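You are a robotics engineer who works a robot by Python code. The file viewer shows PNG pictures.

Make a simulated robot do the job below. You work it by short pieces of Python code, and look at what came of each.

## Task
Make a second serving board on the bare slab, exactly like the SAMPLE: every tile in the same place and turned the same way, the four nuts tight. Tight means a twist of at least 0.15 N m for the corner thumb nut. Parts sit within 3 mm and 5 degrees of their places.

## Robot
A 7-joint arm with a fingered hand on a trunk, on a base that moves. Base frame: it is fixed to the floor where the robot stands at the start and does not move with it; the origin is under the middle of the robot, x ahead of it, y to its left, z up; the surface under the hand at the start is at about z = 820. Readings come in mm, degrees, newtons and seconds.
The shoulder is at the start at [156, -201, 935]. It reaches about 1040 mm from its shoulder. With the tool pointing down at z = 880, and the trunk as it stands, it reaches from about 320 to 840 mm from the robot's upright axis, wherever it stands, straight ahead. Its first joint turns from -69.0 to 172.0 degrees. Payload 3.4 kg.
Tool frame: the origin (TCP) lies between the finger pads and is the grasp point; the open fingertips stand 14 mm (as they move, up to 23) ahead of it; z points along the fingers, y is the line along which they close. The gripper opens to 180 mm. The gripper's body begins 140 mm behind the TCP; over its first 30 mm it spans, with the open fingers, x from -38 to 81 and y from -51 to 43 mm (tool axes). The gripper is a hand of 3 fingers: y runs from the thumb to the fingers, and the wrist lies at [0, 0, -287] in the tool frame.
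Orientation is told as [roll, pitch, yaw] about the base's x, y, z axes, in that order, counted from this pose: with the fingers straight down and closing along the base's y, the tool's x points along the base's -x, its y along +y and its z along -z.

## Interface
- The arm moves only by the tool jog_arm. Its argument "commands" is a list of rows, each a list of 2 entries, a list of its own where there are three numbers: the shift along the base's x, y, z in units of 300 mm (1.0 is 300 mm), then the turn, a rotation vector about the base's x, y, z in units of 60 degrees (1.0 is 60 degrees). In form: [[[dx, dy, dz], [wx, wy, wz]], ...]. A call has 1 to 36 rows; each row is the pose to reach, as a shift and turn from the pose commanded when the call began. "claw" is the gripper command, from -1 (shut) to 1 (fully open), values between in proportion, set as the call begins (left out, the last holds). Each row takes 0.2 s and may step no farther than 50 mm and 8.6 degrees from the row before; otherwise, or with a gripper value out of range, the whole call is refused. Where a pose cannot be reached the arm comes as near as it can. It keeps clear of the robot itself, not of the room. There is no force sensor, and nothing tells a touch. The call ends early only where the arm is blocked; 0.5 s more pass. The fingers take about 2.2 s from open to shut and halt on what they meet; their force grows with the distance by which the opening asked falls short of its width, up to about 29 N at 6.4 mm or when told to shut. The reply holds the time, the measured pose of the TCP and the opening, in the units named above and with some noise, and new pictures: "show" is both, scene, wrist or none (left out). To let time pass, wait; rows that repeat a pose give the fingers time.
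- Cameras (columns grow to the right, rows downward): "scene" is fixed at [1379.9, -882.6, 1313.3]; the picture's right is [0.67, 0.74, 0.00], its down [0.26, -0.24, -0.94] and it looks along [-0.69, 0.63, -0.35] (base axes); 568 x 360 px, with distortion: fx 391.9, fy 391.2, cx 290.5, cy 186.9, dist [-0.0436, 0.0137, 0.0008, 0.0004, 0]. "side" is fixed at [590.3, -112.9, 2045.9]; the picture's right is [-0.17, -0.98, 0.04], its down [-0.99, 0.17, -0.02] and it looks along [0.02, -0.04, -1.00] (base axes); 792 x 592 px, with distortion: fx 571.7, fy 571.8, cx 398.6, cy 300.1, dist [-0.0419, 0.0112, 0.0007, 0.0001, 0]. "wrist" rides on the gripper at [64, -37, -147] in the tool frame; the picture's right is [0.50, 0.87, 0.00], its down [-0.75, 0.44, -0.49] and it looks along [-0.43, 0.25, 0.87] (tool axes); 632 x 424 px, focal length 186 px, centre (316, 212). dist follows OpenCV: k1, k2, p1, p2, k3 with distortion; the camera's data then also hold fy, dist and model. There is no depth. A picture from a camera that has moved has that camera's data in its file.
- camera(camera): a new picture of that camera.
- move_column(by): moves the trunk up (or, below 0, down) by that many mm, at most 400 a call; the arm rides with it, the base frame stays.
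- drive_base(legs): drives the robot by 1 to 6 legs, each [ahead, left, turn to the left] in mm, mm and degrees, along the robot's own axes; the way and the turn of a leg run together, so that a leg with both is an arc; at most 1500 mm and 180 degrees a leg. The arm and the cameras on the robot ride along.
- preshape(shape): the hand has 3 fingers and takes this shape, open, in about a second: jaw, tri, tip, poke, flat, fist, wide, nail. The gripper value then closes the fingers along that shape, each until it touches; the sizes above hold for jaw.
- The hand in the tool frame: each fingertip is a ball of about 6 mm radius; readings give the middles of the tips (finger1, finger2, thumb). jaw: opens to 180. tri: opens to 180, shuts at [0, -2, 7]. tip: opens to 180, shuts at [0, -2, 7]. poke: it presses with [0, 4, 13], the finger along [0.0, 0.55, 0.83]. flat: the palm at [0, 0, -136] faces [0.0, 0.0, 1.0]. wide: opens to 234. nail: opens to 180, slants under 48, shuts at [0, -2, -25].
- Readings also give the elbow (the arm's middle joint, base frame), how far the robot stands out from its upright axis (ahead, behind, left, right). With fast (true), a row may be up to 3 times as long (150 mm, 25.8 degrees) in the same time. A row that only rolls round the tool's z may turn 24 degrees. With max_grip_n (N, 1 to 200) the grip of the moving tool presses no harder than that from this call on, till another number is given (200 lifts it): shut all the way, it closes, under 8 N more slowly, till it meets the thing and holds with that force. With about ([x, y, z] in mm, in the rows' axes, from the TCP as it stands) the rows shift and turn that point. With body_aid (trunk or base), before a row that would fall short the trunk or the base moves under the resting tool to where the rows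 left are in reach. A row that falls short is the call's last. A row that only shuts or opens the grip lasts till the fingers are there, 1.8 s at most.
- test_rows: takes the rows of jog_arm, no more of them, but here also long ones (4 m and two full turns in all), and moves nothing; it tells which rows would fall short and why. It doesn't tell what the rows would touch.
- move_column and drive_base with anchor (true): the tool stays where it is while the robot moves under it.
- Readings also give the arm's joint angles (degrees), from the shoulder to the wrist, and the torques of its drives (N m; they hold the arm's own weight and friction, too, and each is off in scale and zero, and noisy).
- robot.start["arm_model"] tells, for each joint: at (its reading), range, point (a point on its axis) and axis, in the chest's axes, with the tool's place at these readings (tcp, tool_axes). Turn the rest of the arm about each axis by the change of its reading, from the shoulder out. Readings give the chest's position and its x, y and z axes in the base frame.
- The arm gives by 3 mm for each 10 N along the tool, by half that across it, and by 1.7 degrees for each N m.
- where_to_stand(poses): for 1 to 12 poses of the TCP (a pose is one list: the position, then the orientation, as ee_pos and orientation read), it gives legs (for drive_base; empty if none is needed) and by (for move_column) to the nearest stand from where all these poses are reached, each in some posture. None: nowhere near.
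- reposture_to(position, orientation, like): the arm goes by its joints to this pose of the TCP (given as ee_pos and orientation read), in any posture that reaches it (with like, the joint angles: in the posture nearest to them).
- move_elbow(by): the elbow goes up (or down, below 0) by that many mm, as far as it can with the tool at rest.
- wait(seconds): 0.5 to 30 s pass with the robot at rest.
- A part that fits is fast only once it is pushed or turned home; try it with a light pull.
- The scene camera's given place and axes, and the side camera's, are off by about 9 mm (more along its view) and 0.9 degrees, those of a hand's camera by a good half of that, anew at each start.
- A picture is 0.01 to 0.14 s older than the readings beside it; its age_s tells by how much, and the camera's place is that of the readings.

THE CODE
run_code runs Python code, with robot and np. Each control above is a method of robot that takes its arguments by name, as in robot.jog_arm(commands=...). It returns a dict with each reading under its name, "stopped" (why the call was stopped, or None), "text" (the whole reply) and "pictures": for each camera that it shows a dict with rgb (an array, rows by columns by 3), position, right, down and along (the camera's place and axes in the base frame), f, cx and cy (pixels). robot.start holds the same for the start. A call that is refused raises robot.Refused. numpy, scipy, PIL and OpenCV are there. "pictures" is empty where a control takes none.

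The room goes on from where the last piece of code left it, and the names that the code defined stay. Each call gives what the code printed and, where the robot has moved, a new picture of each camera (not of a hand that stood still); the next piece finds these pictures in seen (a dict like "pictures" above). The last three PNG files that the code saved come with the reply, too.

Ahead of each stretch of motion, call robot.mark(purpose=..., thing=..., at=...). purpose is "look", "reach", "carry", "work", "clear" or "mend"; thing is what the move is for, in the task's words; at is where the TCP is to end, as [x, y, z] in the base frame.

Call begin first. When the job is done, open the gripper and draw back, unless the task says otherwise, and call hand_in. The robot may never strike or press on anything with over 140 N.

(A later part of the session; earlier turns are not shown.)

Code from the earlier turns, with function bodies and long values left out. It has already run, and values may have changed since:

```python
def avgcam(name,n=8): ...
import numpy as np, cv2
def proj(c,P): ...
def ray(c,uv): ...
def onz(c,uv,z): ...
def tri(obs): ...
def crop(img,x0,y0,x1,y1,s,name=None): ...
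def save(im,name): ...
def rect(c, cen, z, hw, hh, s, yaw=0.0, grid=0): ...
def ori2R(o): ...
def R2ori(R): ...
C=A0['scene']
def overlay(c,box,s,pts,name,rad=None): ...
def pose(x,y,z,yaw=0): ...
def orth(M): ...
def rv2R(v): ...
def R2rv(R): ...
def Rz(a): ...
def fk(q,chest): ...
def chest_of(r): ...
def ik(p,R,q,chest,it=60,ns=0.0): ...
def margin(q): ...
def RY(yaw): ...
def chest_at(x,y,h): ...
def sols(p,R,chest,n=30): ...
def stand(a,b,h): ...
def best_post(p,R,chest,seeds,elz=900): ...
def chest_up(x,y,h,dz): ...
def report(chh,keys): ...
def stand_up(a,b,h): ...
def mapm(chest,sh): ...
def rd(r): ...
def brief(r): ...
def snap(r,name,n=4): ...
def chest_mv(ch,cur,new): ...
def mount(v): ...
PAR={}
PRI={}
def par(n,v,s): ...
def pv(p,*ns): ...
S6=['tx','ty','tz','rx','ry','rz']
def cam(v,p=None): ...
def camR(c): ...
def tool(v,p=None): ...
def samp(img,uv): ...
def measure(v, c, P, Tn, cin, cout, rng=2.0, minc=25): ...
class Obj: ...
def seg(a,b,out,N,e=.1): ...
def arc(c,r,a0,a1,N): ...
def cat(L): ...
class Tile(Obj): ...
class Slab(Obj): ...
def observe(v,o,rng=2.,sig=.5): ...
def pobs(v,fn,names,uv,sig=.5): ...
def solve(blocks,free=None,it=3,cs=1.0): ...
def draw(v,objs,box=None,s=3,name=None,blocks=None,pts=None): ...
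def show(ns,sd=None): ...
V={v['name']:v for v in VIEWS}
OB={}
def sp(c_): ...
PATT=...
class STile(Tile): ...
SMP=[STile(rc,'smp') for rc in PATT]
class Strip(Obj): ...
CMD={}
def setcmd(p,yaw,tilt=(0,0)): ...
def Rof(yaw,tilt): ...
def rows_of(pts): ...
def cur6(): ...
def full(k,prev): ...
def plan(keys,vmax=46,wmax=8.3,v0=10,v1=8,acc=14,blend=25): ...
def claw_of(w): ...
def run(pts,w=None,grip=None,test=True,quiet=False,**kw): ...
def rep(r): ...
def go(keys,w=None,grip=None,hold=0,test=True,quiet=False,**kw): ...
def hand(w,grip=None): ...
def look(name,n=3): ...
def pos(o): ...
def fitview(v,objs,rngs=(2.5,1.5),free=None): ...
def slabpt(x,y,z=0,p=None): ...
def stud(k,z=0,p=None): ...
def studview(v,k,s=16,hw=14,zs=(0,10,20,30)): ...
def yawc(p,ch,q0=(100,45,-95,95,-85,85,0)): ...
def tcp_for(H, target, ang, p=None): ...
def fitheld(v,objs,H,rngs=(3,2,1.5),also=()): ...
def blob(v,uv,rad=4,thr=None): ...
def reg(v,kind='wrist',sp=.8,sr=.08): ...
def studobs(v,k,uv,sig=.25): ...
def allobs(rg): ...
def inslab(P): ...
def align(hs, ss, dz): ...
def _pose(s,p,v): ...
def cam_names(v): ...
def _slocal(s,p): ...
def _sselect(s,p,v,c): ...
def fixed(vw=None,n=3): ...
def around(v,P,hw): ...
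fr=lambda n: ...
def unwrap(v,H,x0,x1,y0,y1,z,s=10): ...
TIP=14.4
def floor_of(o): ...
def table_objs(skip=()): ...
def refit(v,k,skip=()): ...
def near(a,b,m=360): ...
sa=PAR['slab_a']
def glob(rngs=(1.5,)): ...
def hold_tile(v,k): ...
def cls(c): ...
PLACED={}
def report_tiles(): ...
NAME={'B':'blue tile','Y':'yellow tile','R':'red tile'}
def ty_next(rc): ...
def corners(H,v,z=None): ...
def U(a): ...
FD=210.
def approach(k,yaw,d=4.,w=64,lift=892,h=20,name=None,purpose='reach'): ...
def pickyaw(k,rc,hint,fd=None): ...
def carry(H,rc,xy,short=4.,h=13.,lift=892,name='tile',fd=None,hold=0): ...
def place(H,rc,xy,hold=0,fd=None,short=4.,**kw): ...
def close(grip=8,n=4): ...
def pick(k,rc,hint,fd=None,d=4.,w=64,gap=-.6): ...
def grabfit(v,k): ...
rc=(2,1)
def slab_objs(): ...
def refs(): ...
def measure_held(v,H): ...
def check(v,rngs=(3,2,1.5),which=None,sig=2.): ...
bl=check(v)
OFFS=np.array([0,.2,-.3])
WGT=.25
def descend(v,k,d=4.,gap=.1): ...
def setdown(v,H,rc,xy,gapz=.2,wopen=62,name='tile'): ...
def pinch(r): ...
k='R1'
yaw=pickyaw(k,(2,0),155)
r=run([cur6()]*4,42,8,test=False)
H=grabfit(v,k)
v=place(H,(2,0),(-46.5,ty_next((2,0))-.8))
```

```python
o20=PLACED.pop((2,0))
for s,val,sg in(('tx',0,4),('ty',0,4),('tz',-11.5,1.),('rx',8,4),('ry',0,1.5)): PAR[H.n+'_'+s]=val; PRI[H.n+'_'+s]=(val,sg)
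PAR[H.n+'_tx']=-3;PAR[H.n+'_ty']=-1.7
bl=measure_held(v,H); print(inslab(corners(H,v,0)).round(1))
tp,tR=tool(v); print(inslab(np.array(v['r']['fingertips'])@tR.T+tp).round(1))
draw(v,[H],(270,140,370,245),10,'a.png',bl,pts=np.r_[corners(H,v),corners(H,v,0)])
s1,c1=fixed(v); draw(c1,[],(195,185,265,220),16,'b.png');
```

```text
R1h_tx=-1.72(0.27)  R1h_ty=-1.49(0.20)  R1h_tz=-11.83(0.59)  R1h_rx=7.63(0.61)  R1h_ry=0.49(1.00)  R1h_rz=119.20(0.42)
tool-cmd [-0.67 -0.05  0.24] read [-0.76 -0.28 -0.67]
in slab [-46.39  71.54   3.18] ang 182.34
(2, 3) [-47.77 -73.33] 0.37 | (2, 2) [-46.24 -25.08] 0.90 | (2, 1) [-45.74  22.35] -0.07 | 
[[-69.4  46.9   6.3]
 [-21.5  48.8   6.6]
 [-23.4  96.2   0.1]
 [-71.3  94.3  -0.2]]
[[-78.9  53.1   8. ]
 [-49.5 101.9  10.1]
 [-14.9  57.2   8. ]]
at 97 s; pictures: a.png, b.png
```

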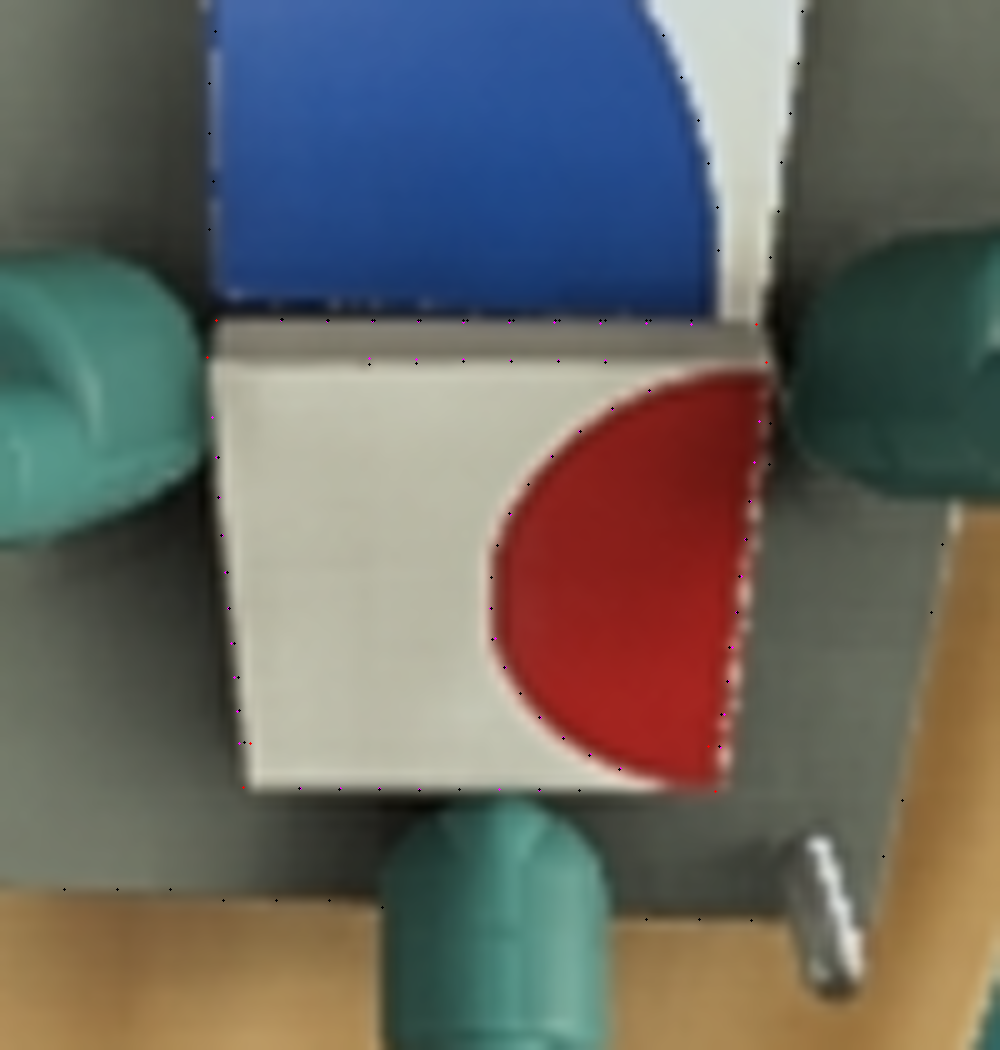

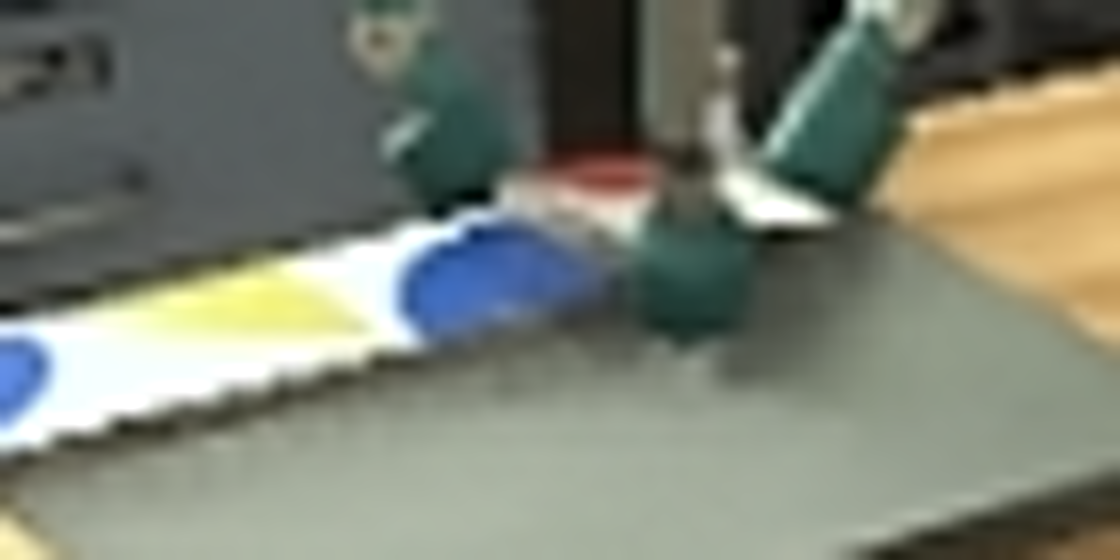

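```python
robot.mark(purpose='mend',thing='red tile',at=[float(x) for x in CMD['p']+[0,0,2]])
p=CMD['p'].copy(); r=run([np.r_[p+[0,0,1.8]+U(sa+90)*1.,CMD['yaw'],0,0]]*2); print(r['fingertips'])
v=look('R1m',2)
bl=measure_held(v,H); print(inslab(corners(H,v,0)).round(1))
draw(v,[H],(270,140,370,245),8,'a.png',bl,pts=np.r_[corners(H,v),corners(H,v,0)]);
```

```text
t 98.1 cmd [ 423.9 -205.6  849.7   57.5    0.     0. ] err [-1.8 -0.  -0.7] [0.05 0.08 0.07] w 60.7 q [ 93  84 -90 117 -92  87  55] tau [15.07, 1.73, 8.03, 1.89, 0.79, 0.09, -0.25]
[[32.4, 18.4, 7.8], [-30.9, 18.2, 6.9], [0.0, -36.3, 7.3]]
R1h_tx=-2.50(0.26)  R1h_ty=-1.93(0.19)  R1h_tz=-12.52(0.57)  R1h_rx=8.13(0.57)  R1h_ry=0.17(0.99)  R1h_rz=119.06(0.39)
tool-cmd [-0.75 -0.55 -0.38] read [-0.91 -0.95 -0.85]
in slab [-46.36  71.16   3.67] ang 182.19
(2, 3) [-47.77 -73.33] 0.37 | (2, 2) [-46.23 -24.99] 0.73 | (2, 1) [-45.66  22.3 ] -0.06 | 
[[-69.4  46.6   7. ]
 [-21.5  48.4   7.2]
 [-23.3  95.7   0.3]
 [-71.2  93.9   0.2]]
at 98 s; pictures: scene, wrist, side, a.png
```

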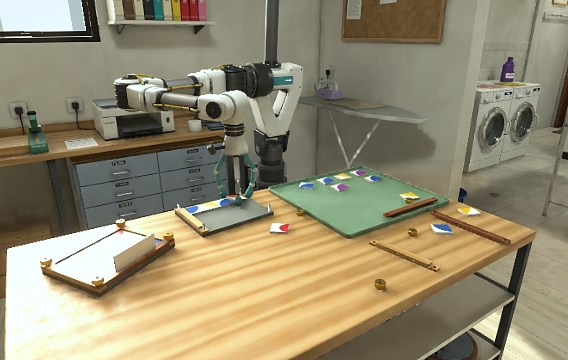

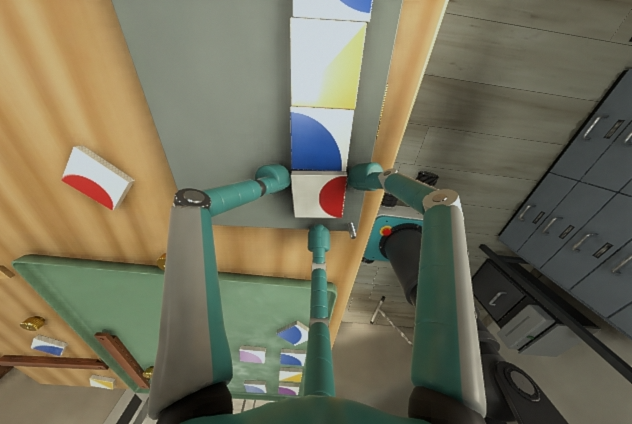

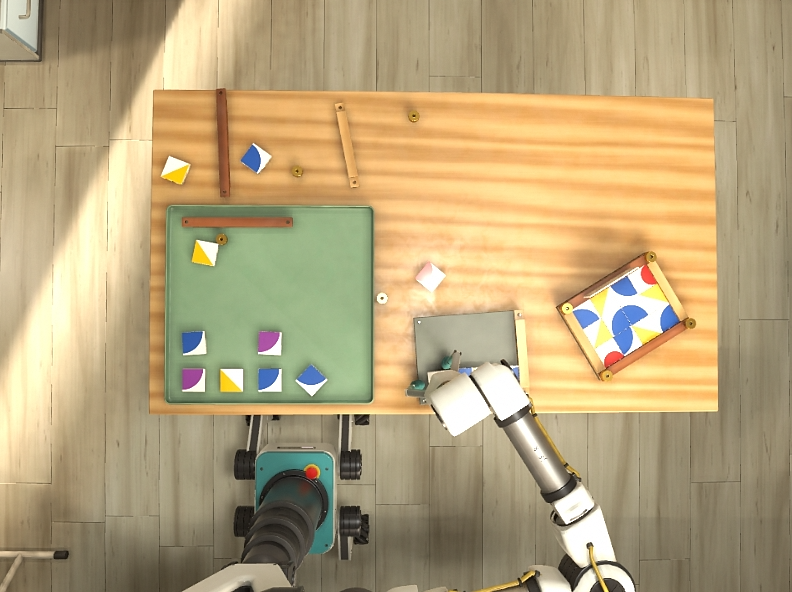

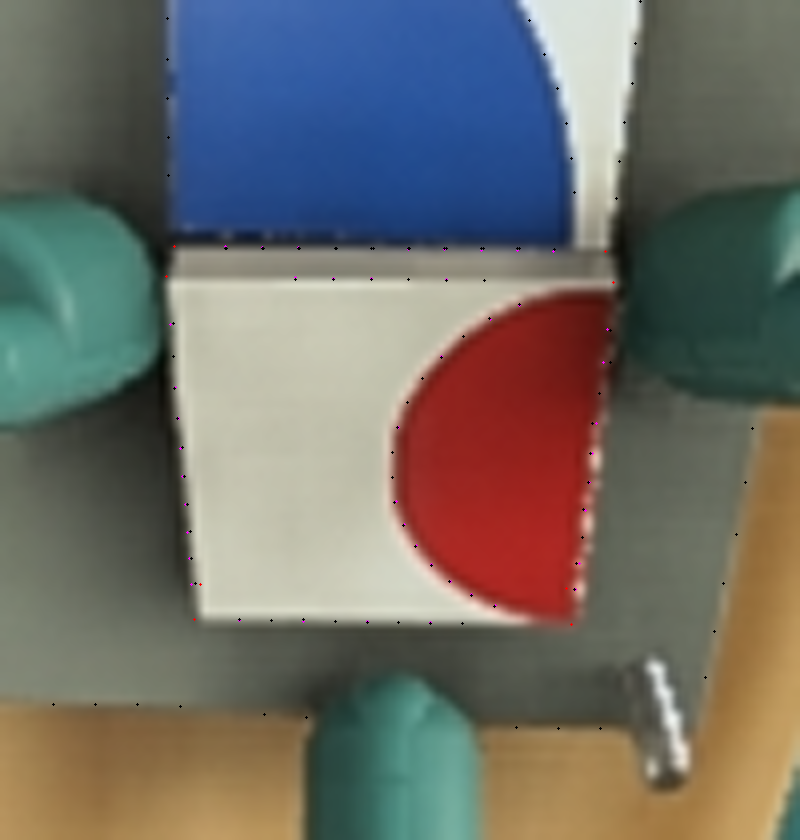

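```python
r=run([cur6()]*3,50,5,test=False); print(r['fingertips'],pinch(r))
p=CMD['p'].copy(); yw=CMD['yaw']
r=run([np.r_[p+U(sa+90)*s,yw-2*s/3.5,0,0] for s in(1.5,3.5)]); print(r['fingertips'])
r=hand(66)
PLACED[(2,0)]=o20; P=slabpt(-46.4,74.5); PAR['T20_x'],PAR['T20_y'],PAR['T20_a']=P[0],P[1],sa+180
v=look('R1m',2); bl=check(v)
draw(v,slab_objs(),(250,100,390,260),7,'a.png',bl);
```

```text
t 99.8 cmd [ 423.9 -205.6  849.7   57.5    0.     0. ] err [-1.9 -0.  -0.7] [0.05 0.08 0.07] w 50.6 q [ 93  84 -90 117 -92  87  55] tau [14.56, 0.58, 7.74, 1.48, 0.77, 0.1, -0.2]
[[29.5, 16.4, 7.6], [-23.5, 14.2, 6.9], [0.6, -32.3, 7.1]] (np.float64(56.629497613876104), np.float64(27.457057380571573))
t 100.8 cmd [ 424.2 -202.1  849.7   55.5    0.     0. ] err [-1.3  1.   0.3] [0.   0.   0.17] w 50.7 q [ 93  84 -90 117 -92  87  57] tau [15.34, 1.1, 7.81, 2.11, 0.87, 0.09, -0.21]
[[28.9, 16.9, 7.3], [-23.0, 14.8, 5.4], [0.6, -32.3, 7.1]]
t 102.1 cmd [ 424.2 -202.1  849.7   55.5    0.     0. ] err [-1.3  0.9  0.4] [0.   0.   0.17] w 65.9 q [ 93  84 -90 117 -92  88  57] tau [14.7, 0.85, 7.5, 2.14, 0.78, 0.1, -0.2]
[[34.2, 21.0, 7.6], [-34.1, 18.8, 6.8], [0.6, -38.6, 7.1]]
tool-cmd [-0.73 -0.32 -0.05] height 16.52
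(2, 3) [-47.72 -74.89] 2.62 | (2, 2) [-46.14 -24.99] 0.53 | (2, 1) [-45.83  22.62] -0.54 | (2, 0) [-46.95  75.11] 0.41 |
at 102 s; pictures: scene, wrist, side, a.png
```

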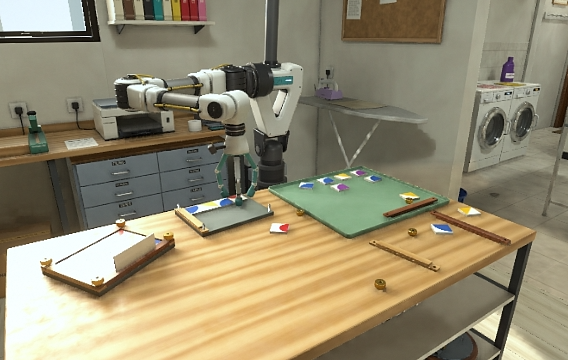

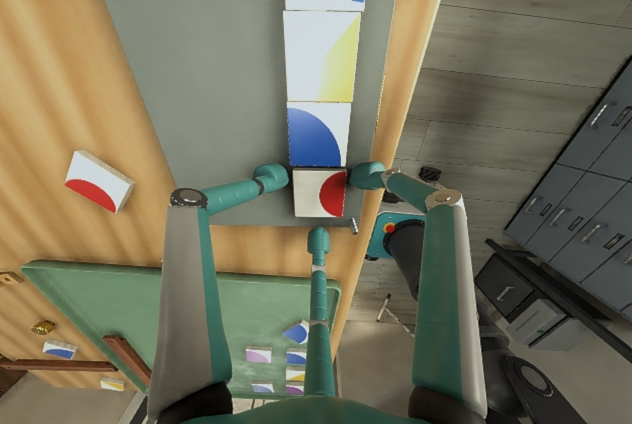

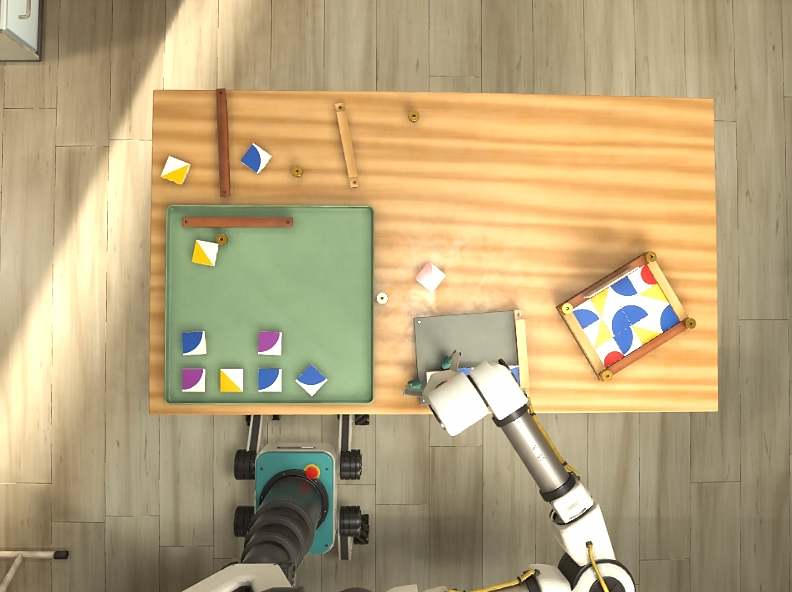

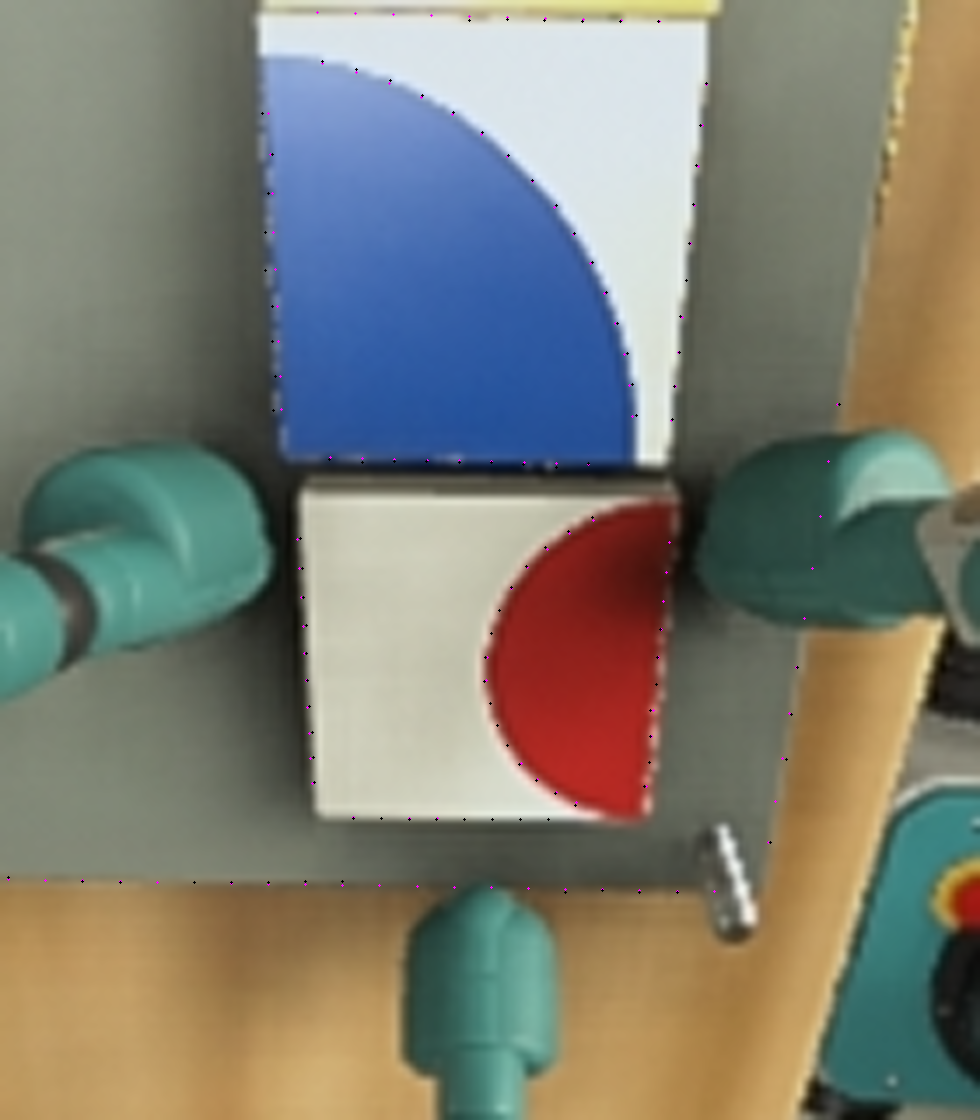

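```python
def settile(rc,x,y,a=0):
    P=slabpt(x,y); n=PLACED[rc].n; PAR[n+'_x'],PAR[n+'_y'],PAR[n+'_a']=P[0],P[1],PAR['slab_a']+PATT[rc][1]+a
settile((2,3),-47.7,-73.0,.4)
tp,tR=tool(v); tips=inslab(np.array(v['r']['fingertips'])@tR.T+tp); print(tips.round(1))
dy=(70.3+23.95+5.6-1.0)-tips[1,1]; dx=-46.9-tips[1,0]; print(dx,dy)
p=CMD['p'].copy(); yw=CMD['yaw']
robot.mark(purpose='mend',thing='red tile',at=[float(x) for x in p+U(sa+90)*dy])
r=run([np.r_[p+U(sa+90)*dy*s+U(sa)*dx*.6+[0,0,-1.1],yw,0,0] for s in(.3,.6,.85,1)]); print(r['fingertips'])
settile((2,0),-46.9,70.3)
v=look('R1m',2); bl=check(v,which=[(2,0),(2,1),(2,2)])
draw(v,slab_objs(),(250,0,390,260),5,'a.png',bl);
```

```text
[[-81.9  58.2   9. ]
 [-47.  116.9   9.7]
 [-13.4  58.9   9.4]]
0.0796790165473169 -18.094667329508482
t 103.5 cmd [ 422.5 -220.1  848.6   55.5    0.     0. ] err [0.2 0.5 0.1] [0.14 0.03 0.17] w 66.2 q [ 92  86 -90 115 -92  87  54] tau [13.3, 2.25, 7.41, 1.22, 0.32, 0.15, -0.21]
[[34.2, 21.0, 7.6], [-35.3, 20.1, 6.7], [0.6, -38.6, 7.1]]
tool-cmd [-0.43 -0.38 -0.2 ] height 15.26
(2, 3) [-47.7 -73. ] 0.40 | (2, 2) [-46.07 -25.18] -0.05 | (2, 1) [-45.51  22.54] -0.16 | (2, 0) [-46.62  70.93] 0.01 |
at 104 s; pictures: scene, wrist, side, a.png
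```

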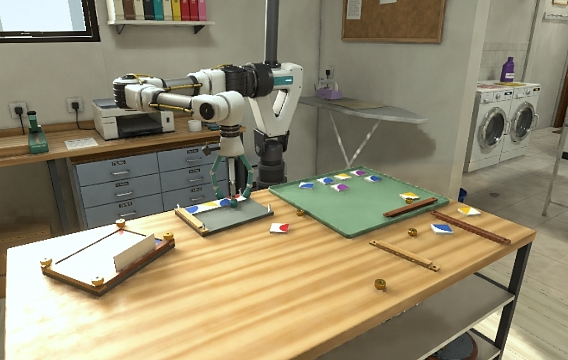

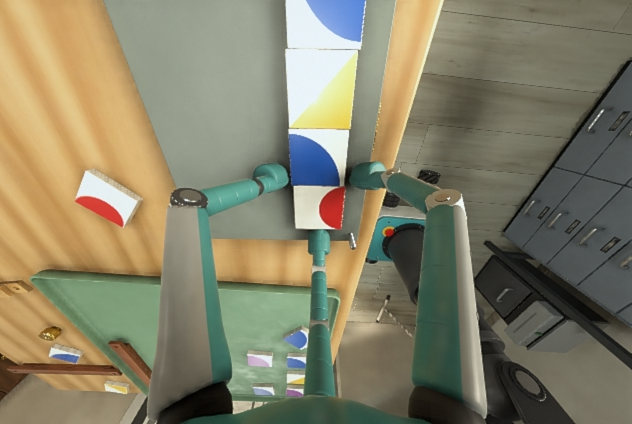

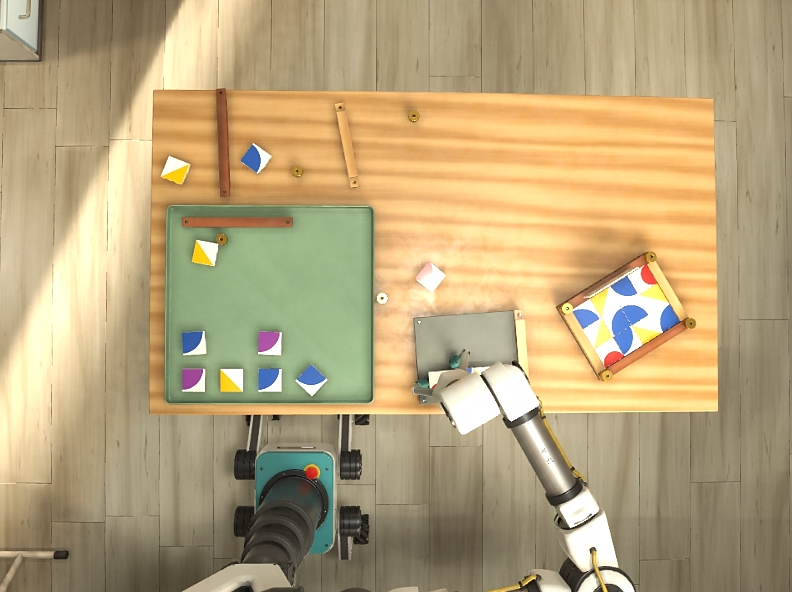

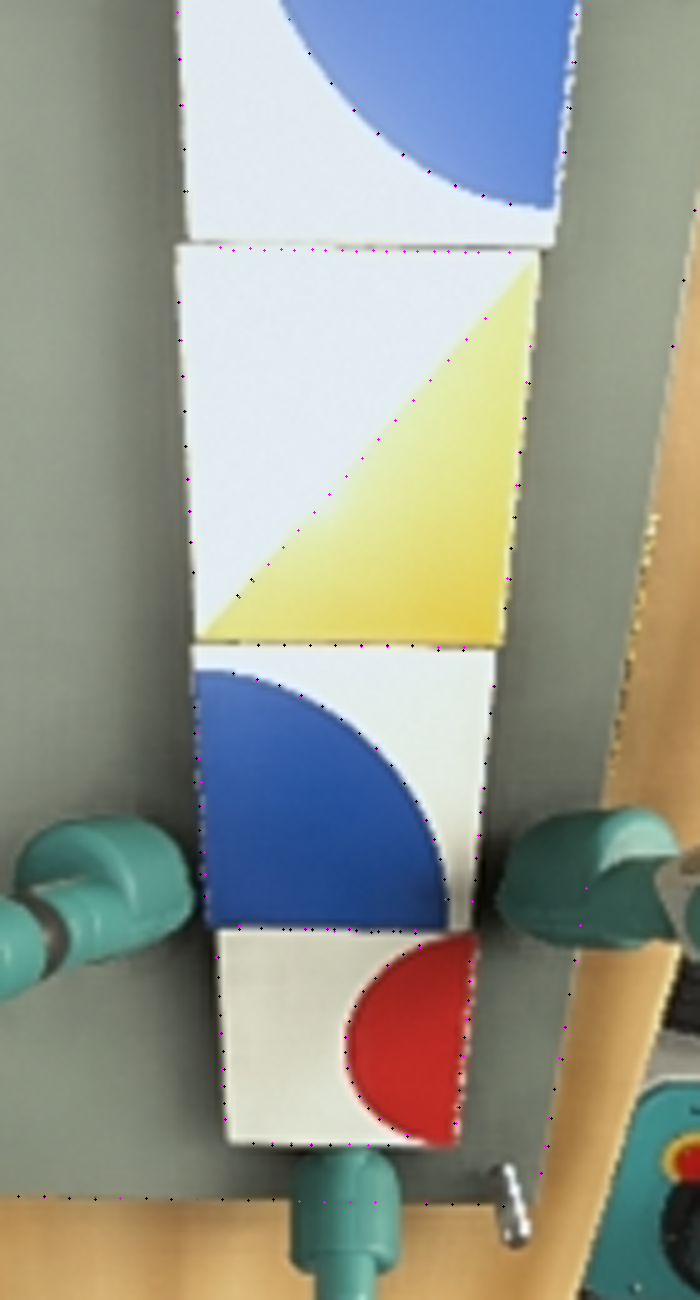

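```python
s1,c1=fixed(v,6)
def fingerplane(x,vw,i,s=9):
    tp,tR=tool(vw); f=np.array(vw['r']['fingertips'])[i]; rad=np.r_[f[:2]/np.linalg.norm(f[:2]),0]
    A,Z=np.meshgrid(np.arange(-20,35,1/s),np.arange(-45,20,1/s))
    P=(f+A[...,None]*rad+Z[...,None]*np.array([0,0,1.]))@tR.T+tp; uv=proj(cam(x),P).astype(np.float32)
    im=cv2.remap(x['rgb'],uv[...,0],uv[...,1],cv2.INTER_CUBIC); im=np.clip(im*1.6,0,255).astype(np.uint8)
    cv2.circle(im,(20*s,45*s),6*s,(255,0,0),1)
    for a in range(-20,35,5):
        for z in range(-45,20,5): cv2.circle(im,((a+20)*s,(z+45)*s),1,(255,255,0),-1)
    return im
save(np.vstack([np.hstack([fingerplane(c1,v,0),fingerplane(c1,v,1),fingerplane(C,V['start'],2)]),np.hstack([fingerplane(v,v,0),fingerplane(v,v,2),fingerplane(C,V['start'],1)])]),'a.png')
```

```text
at 104 s; pictures: a.png
```

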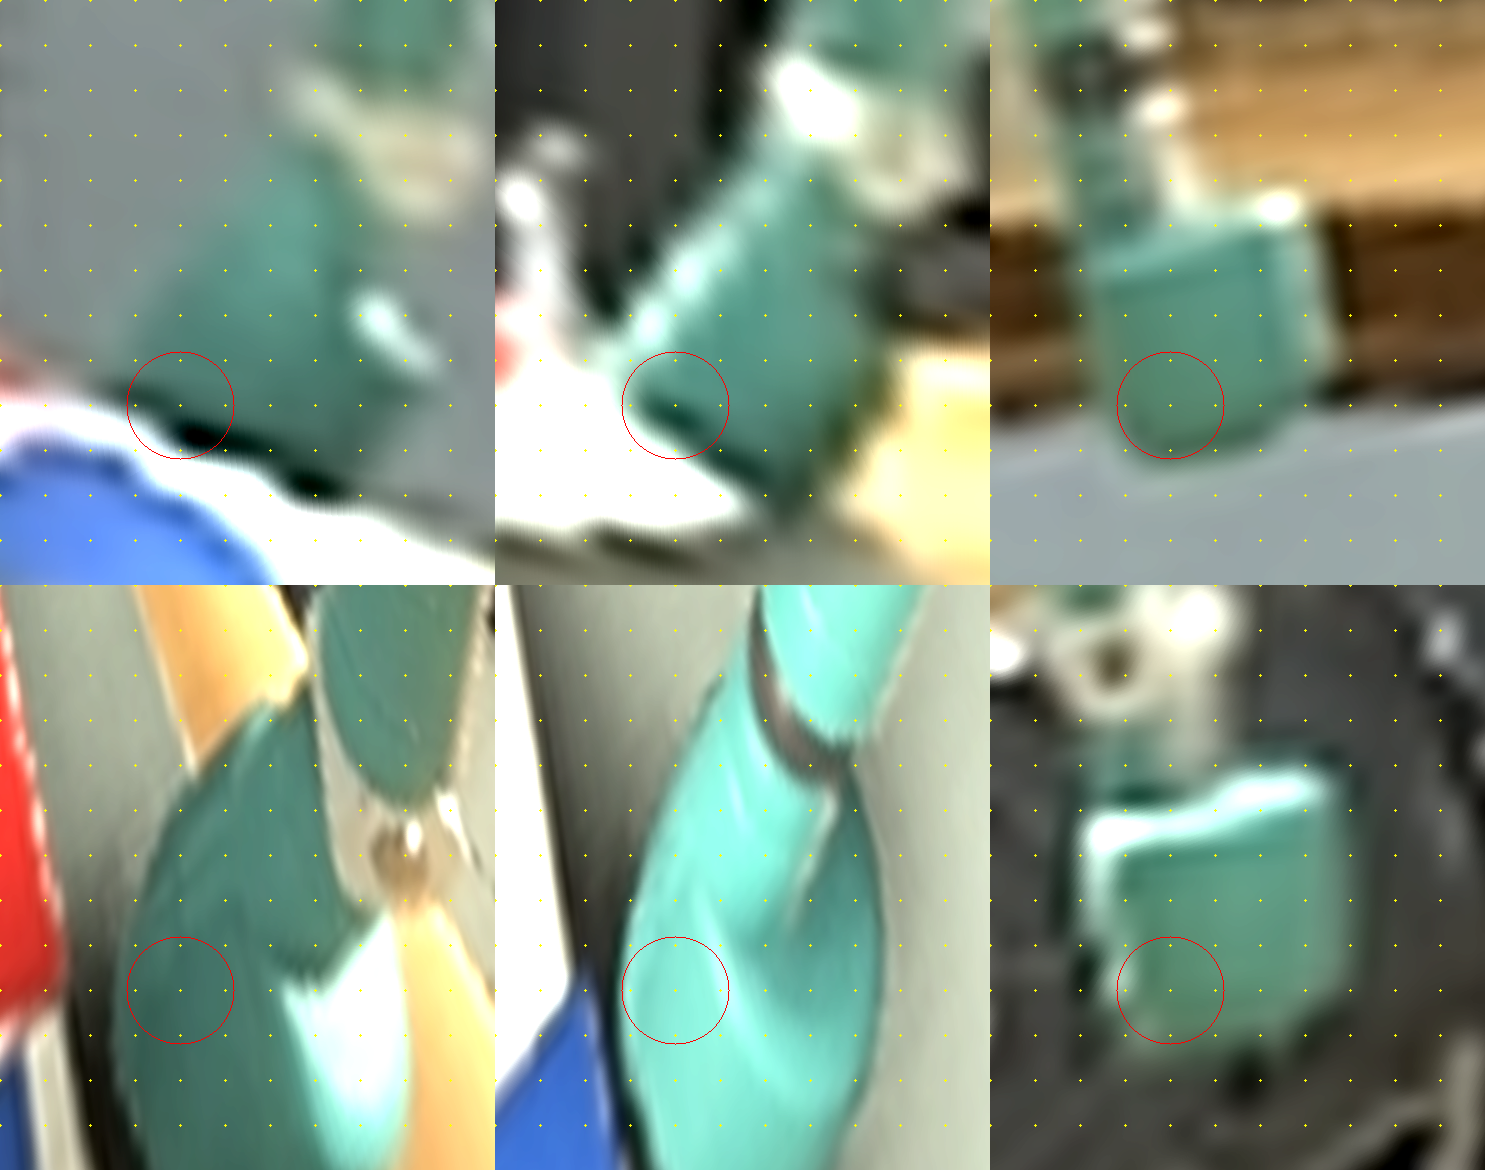

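```python
def approach(k,yaw,d=2.,w=64,lift=892,h=20,name=None,purpose='reach',back=None):
    o=OB[k]; c=pos(o)-U(yaw+FD)*d; z=floor_of(o)+TIP+h; p=CMD['p'].copy()
    robot.mark(purpose=purpose,thing=name or 'tile',at=[float(c[0]),float(c[1]),float(z-h)])
    pre=[]
    if back is not None:
        p=p+back; pre=[np.r_[p+[0,0,.5],cur6()[3:]]]; s=cur6(); setcmd(pre[0][:3],s[3],s[4:])
    pts=plan([[p[0],p[1],lift],[c[0],c[1],lift,yaw,0,0],[c[0],c[1],z,yaw]],v0=8,acc=12,v1=5,blend=30)
    if back is not None: setcmd(s[:3],s[3],s[4:])
    run(pre+pts,w=w)
    return look(k+'pre')
def pick(k,rc,hint,fd=None,d=2.,w=64,gap=.3,back=None):
    yaw=pickyaw(k,rc,hint,fd); assert abs(yaw-hint)<20,yaw
    v=approach(k,yaw,d=d,w=w,name=NAME[k[0]],back=back); refit(v,k)
    descend(v,k,d=d,gap=gap)
    r=run([cur6()]*4,44,8,test=False); print(r['fingertips'],np.round(pinch(r),1))
    v=look(k+'gr',2); fitview(v,table_objs([k])); print('grip height %.2f'%(tool(v)[0][2]-floor_of(OB[k])))
    H=grabfit(v,k); pd,rb=pinch(r)
    assert 53<pd<58.3 and 15<rb<32,'grip looks wrong'
    del OB[k]; return H
def setdown(v,H,rc,xy,gapz=.3,wopen=62,name='tile',clear=4.):
    o,R=H.pose(PAR,v); sa=PAR['slab_a']; da=(PATT[rc][1]+sa-np.degrees(np.arctan2(R[1,0],R[0,0]))+180)%360-180
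    tp,tR=tool(v); off=Rz(da)@(o-tp)
    tg=slabpt(xy[0],xy[1],0)-off; tg[2]=slabpt(0,0)[2]+max(TIP,min(-PAR[H.n+'_tz'],15.2)-.2)+gapz
    c=tg-OFFS*(1-WGT)-(tp-CMD['p'])*WGT
    p=CMD['p'].copy(); D=c-p; dz=D[2]; D[2]=0; fw=U(CMD['yaw']+FD); sl=max(D@fw,clear)*fw; lat=D-sl
    yw=CMD['yaw']+da; print('shift',(D@Rz(sa)).round(2),'dz %.2f turn %.2f'%(dz,da))
    run([np.r_[p+lat+sl*a+[0,0,dz*b],yw,0,0] for a,b in((0,.3),(0,.72),(.15,.95),(.55,1),(.85,1),(1,1))])
    robot.mark(purpose='clear',thing=name,at=[float(CMD['p'][0]),float(CMD['p'][1]),890.])
    hand(wopen)
    n='T%d%d'%rc; P=slabpt(*xy); PLACED[rc]=Tile(n,PATT[rc][0],P[0],P[1],sa+PATT[rc][1],['zt','sh'],sig=1)
    return look(n)
def visible(v,o,m=12):
    u=proj(cam(v),corners(o,v)); return (u[:,0].min()>m)&(u[:,1].min()>m)&(u[:,0].max()<632-m)&(u[:,1].max()<424-m)
def measure_held(v,H):
    ns=tuple(o.n+'_' for o in PLACED.values() if visible(v,o))
    for n in ns:
        for s in('x','y','a'): PRI[n+s]=(PAR[n+s],.3)
    bl,sd=fitview(v,refs()+[H],(4,3,2,1.5),free=lambda n:n.startswith(ns+(H.n+'_',))); show([H.n+'_'+s for s in S6])
    tp,tR=tool(v); print('tool-cmd',(tp-v['cmd'][:3]).round(2),'read',(v['_pt']-v['cmd'][:3]).round(2))
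    o,R=H.pose(PAR,v); print('in slab',inslab(o).round(2),'ang %.2f'%(np.degrees(np.arctan2(R[1,0],R[0,0]))-PAR['slab_a']))
    return bl
def place(H,rc,xy,fd=None,short=9.,**kw):
    nm=NAME[H.col]
    v=carry(H,rc,xy,name=nm,fd=fd,short=short); bl=measure_held(v,H)
    draw(v,[H]+slab_objs(),(200,60,440,270),4,'h.png',bl,pts=corners(H,v))
    q=inslab(H.pose(PAR,v)[0]); assert np.hypot(*(q[:2]-xy))<short+4 and abs(PAR[H.n+'_tz']+14.5)<1.8
    assert sum(b['ok'].sum() for b in bl if b and b['o'] is H)>20
    v=setdown(v,H,rc,xy,name=nm,**kw); bl=check(v,which=[k for k,o in PLACED.items() if visible(v,o) and (k==rc or k==(rc[0],rc[1]+1))])
    draw(v,slab_objs(),(200,60,440,270),5,'p.png',bl); return v
H=pick('Y2',(1,3),219,back=U(sa+90)*3)
```

```text
t 109.2 cmd [776.4 232.8 858.3 218.8   0.    0. ] err [-0.5  0.7  0.8] [-0.05  0.22 -0.14] w 64.4 q [ 96  -4 -91  38 -89  89 -96] tau [37.6, 0.55, 5.31, 1.73, 0.73, -0.03, -0.16]
tool-cmd [-0.26 -0.13  0.12] yaw -0.15 moved [-0.53 -0.19  0.51] sd z 0.05 n 43
t 110.5 cmd [775.9 232.6 838.6 219.5   0.    0. ] err [ 0.1  0.7 -0.8] [-0.22 -0.05 -0.25] w 64.4 q [ 94  -4 -92  38 -90  87 -96] tau [37.78, -0.29, 5.38, 1.11, 0.74, -0.07, -0.22]
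t 112.3 cmd [775.9 232.6 838.6 219.5   0.    0. ] err [-0.   0.8 -0.9] [-0.22 -0.05 -0.25] w 50.4 q [ 94  -4 -92  38 -90  87 -96] tau [38.84, -0.08, 5.59, 1.46, 0.81, -0.02, -0.22]
[[26.9, 16.2, 7.6], [-22.7, 14.3, 5.8], [-0.1, -31.1, 7.4]] [54.5 26.8]
grip height 14.69
Y2h_tx=-1.44(0.26)  Y2h_ty=-0.16(0.19)  Y2h_tz=-14.53(0.50)  Y2h_rx=1.03(1.14)  Y2h_ry=-1.27(0.68)  Y2h_rz=-151.42(0.49)
tips in tile frame [[14.7, -26.4, 7.1], [-27.9, -1.0, 9.4], [13.6, 28.0, 6.3]]
at 112 s; pictures: scene, wrist, side, g.png
```

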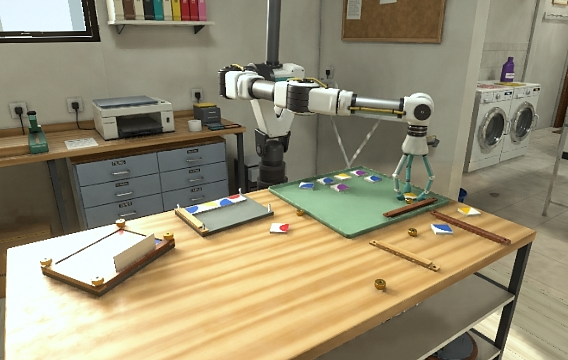

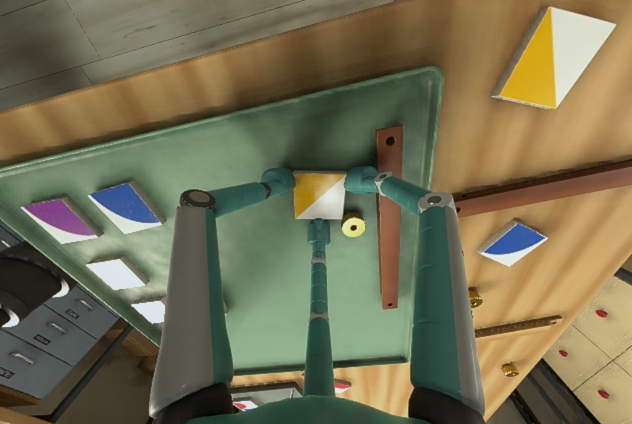

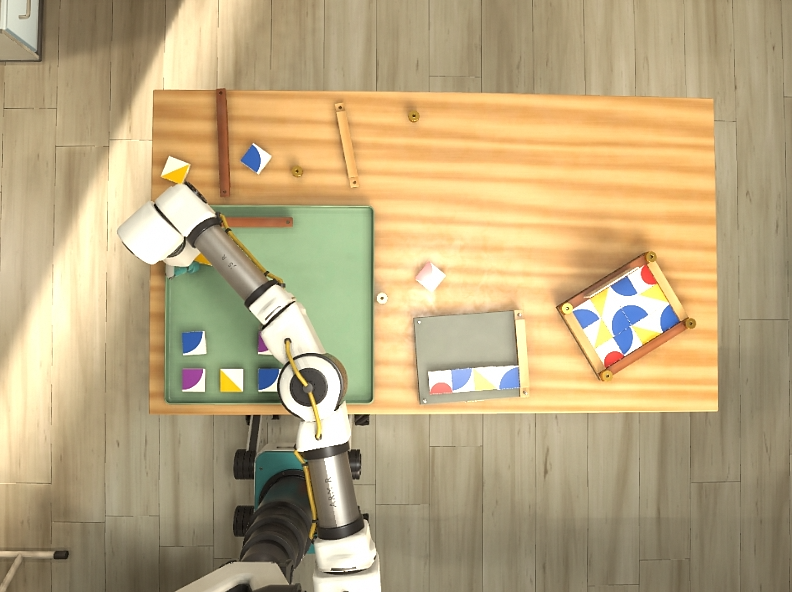

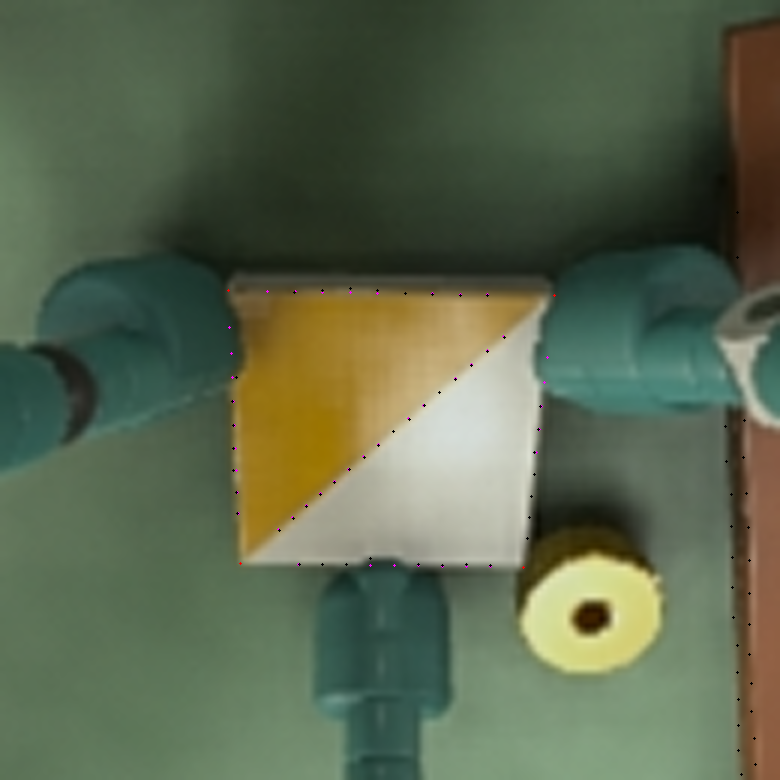

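```python
XM=18.8
v=place(H,(1,3),(XM,-73.0))
```

```text
t 118.0 cmd [ 475.9 -349.   861.    55.9    0.     0. ] err [-0.3 -0.7  0.1] [ 0.03  0.22 -0.09] w 49.9 q [ 94  83 -90  91 -90  89  32] tau [17.32, 0.95, 8.05, 1.83, 0.68, -0.03, -0.23]
[[28.4, 17.2, 6.5], [-22.2, 13.9, 5.4], [-0.1, -31.1, 7.4]]
Y2h_tx=-2.63  Y2h_ty=-0.33  Y2h_tz=-14.57  Y2h_rx=0.25  Y2h_ry=-1.70  Y2h_rz=-149.55
tool-cmd [-0.4   0.05 -1.37] read [-0.08 -1.78 -0.27]
in slab [ 17.95 -65.3   11.88] ang -88.12
shift [ 0.65 -7.88  0.  ] dz -12.56 turn -1.88
t 119.6 cmd [ 475.8 -356.9  848.4   54.     0.     0. ] err [ 0.9 -0.1 -0.4] [0.18 0.24 0.29] w 49.7 q [ 93  82 -90  90 -90  87  33] tau [16.02, 1.57, 8.52, 0.76, 0.34, 0.03, -0.3]
t 121.0 cmd [ 475.8 -356.9  848.4   54.     0.     0. ] err [ 1.2 -0.3 -0.7] [0.09 0.3  0.29] w 63.6 q [ 93  82 -90  90 -91  87  33] tau [16.47, 2.16, 8.35, 1.62, 0.51, 0.21, -0.2]
[[33.3, 19.8, 7.1], [-31.1, 18.8, 7.1], [0.0, -37.3, 7.4]]
tool-cmd [ 0.29  1.33 -1.03] height 14.24
(2, 3) [-47.31 -72.54] 0.34 | (2, 2) [-46.27 -24.78] 0.01 | (2, 1) [-45.9   23.02] 0.01 | (2, 0) [-46.26  71.23] -0.01 | (1, 3) [ 19.62 -71.61] -0.41 |
at 121 s; pictures: scene, wrist, side, h.png, p.png
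```

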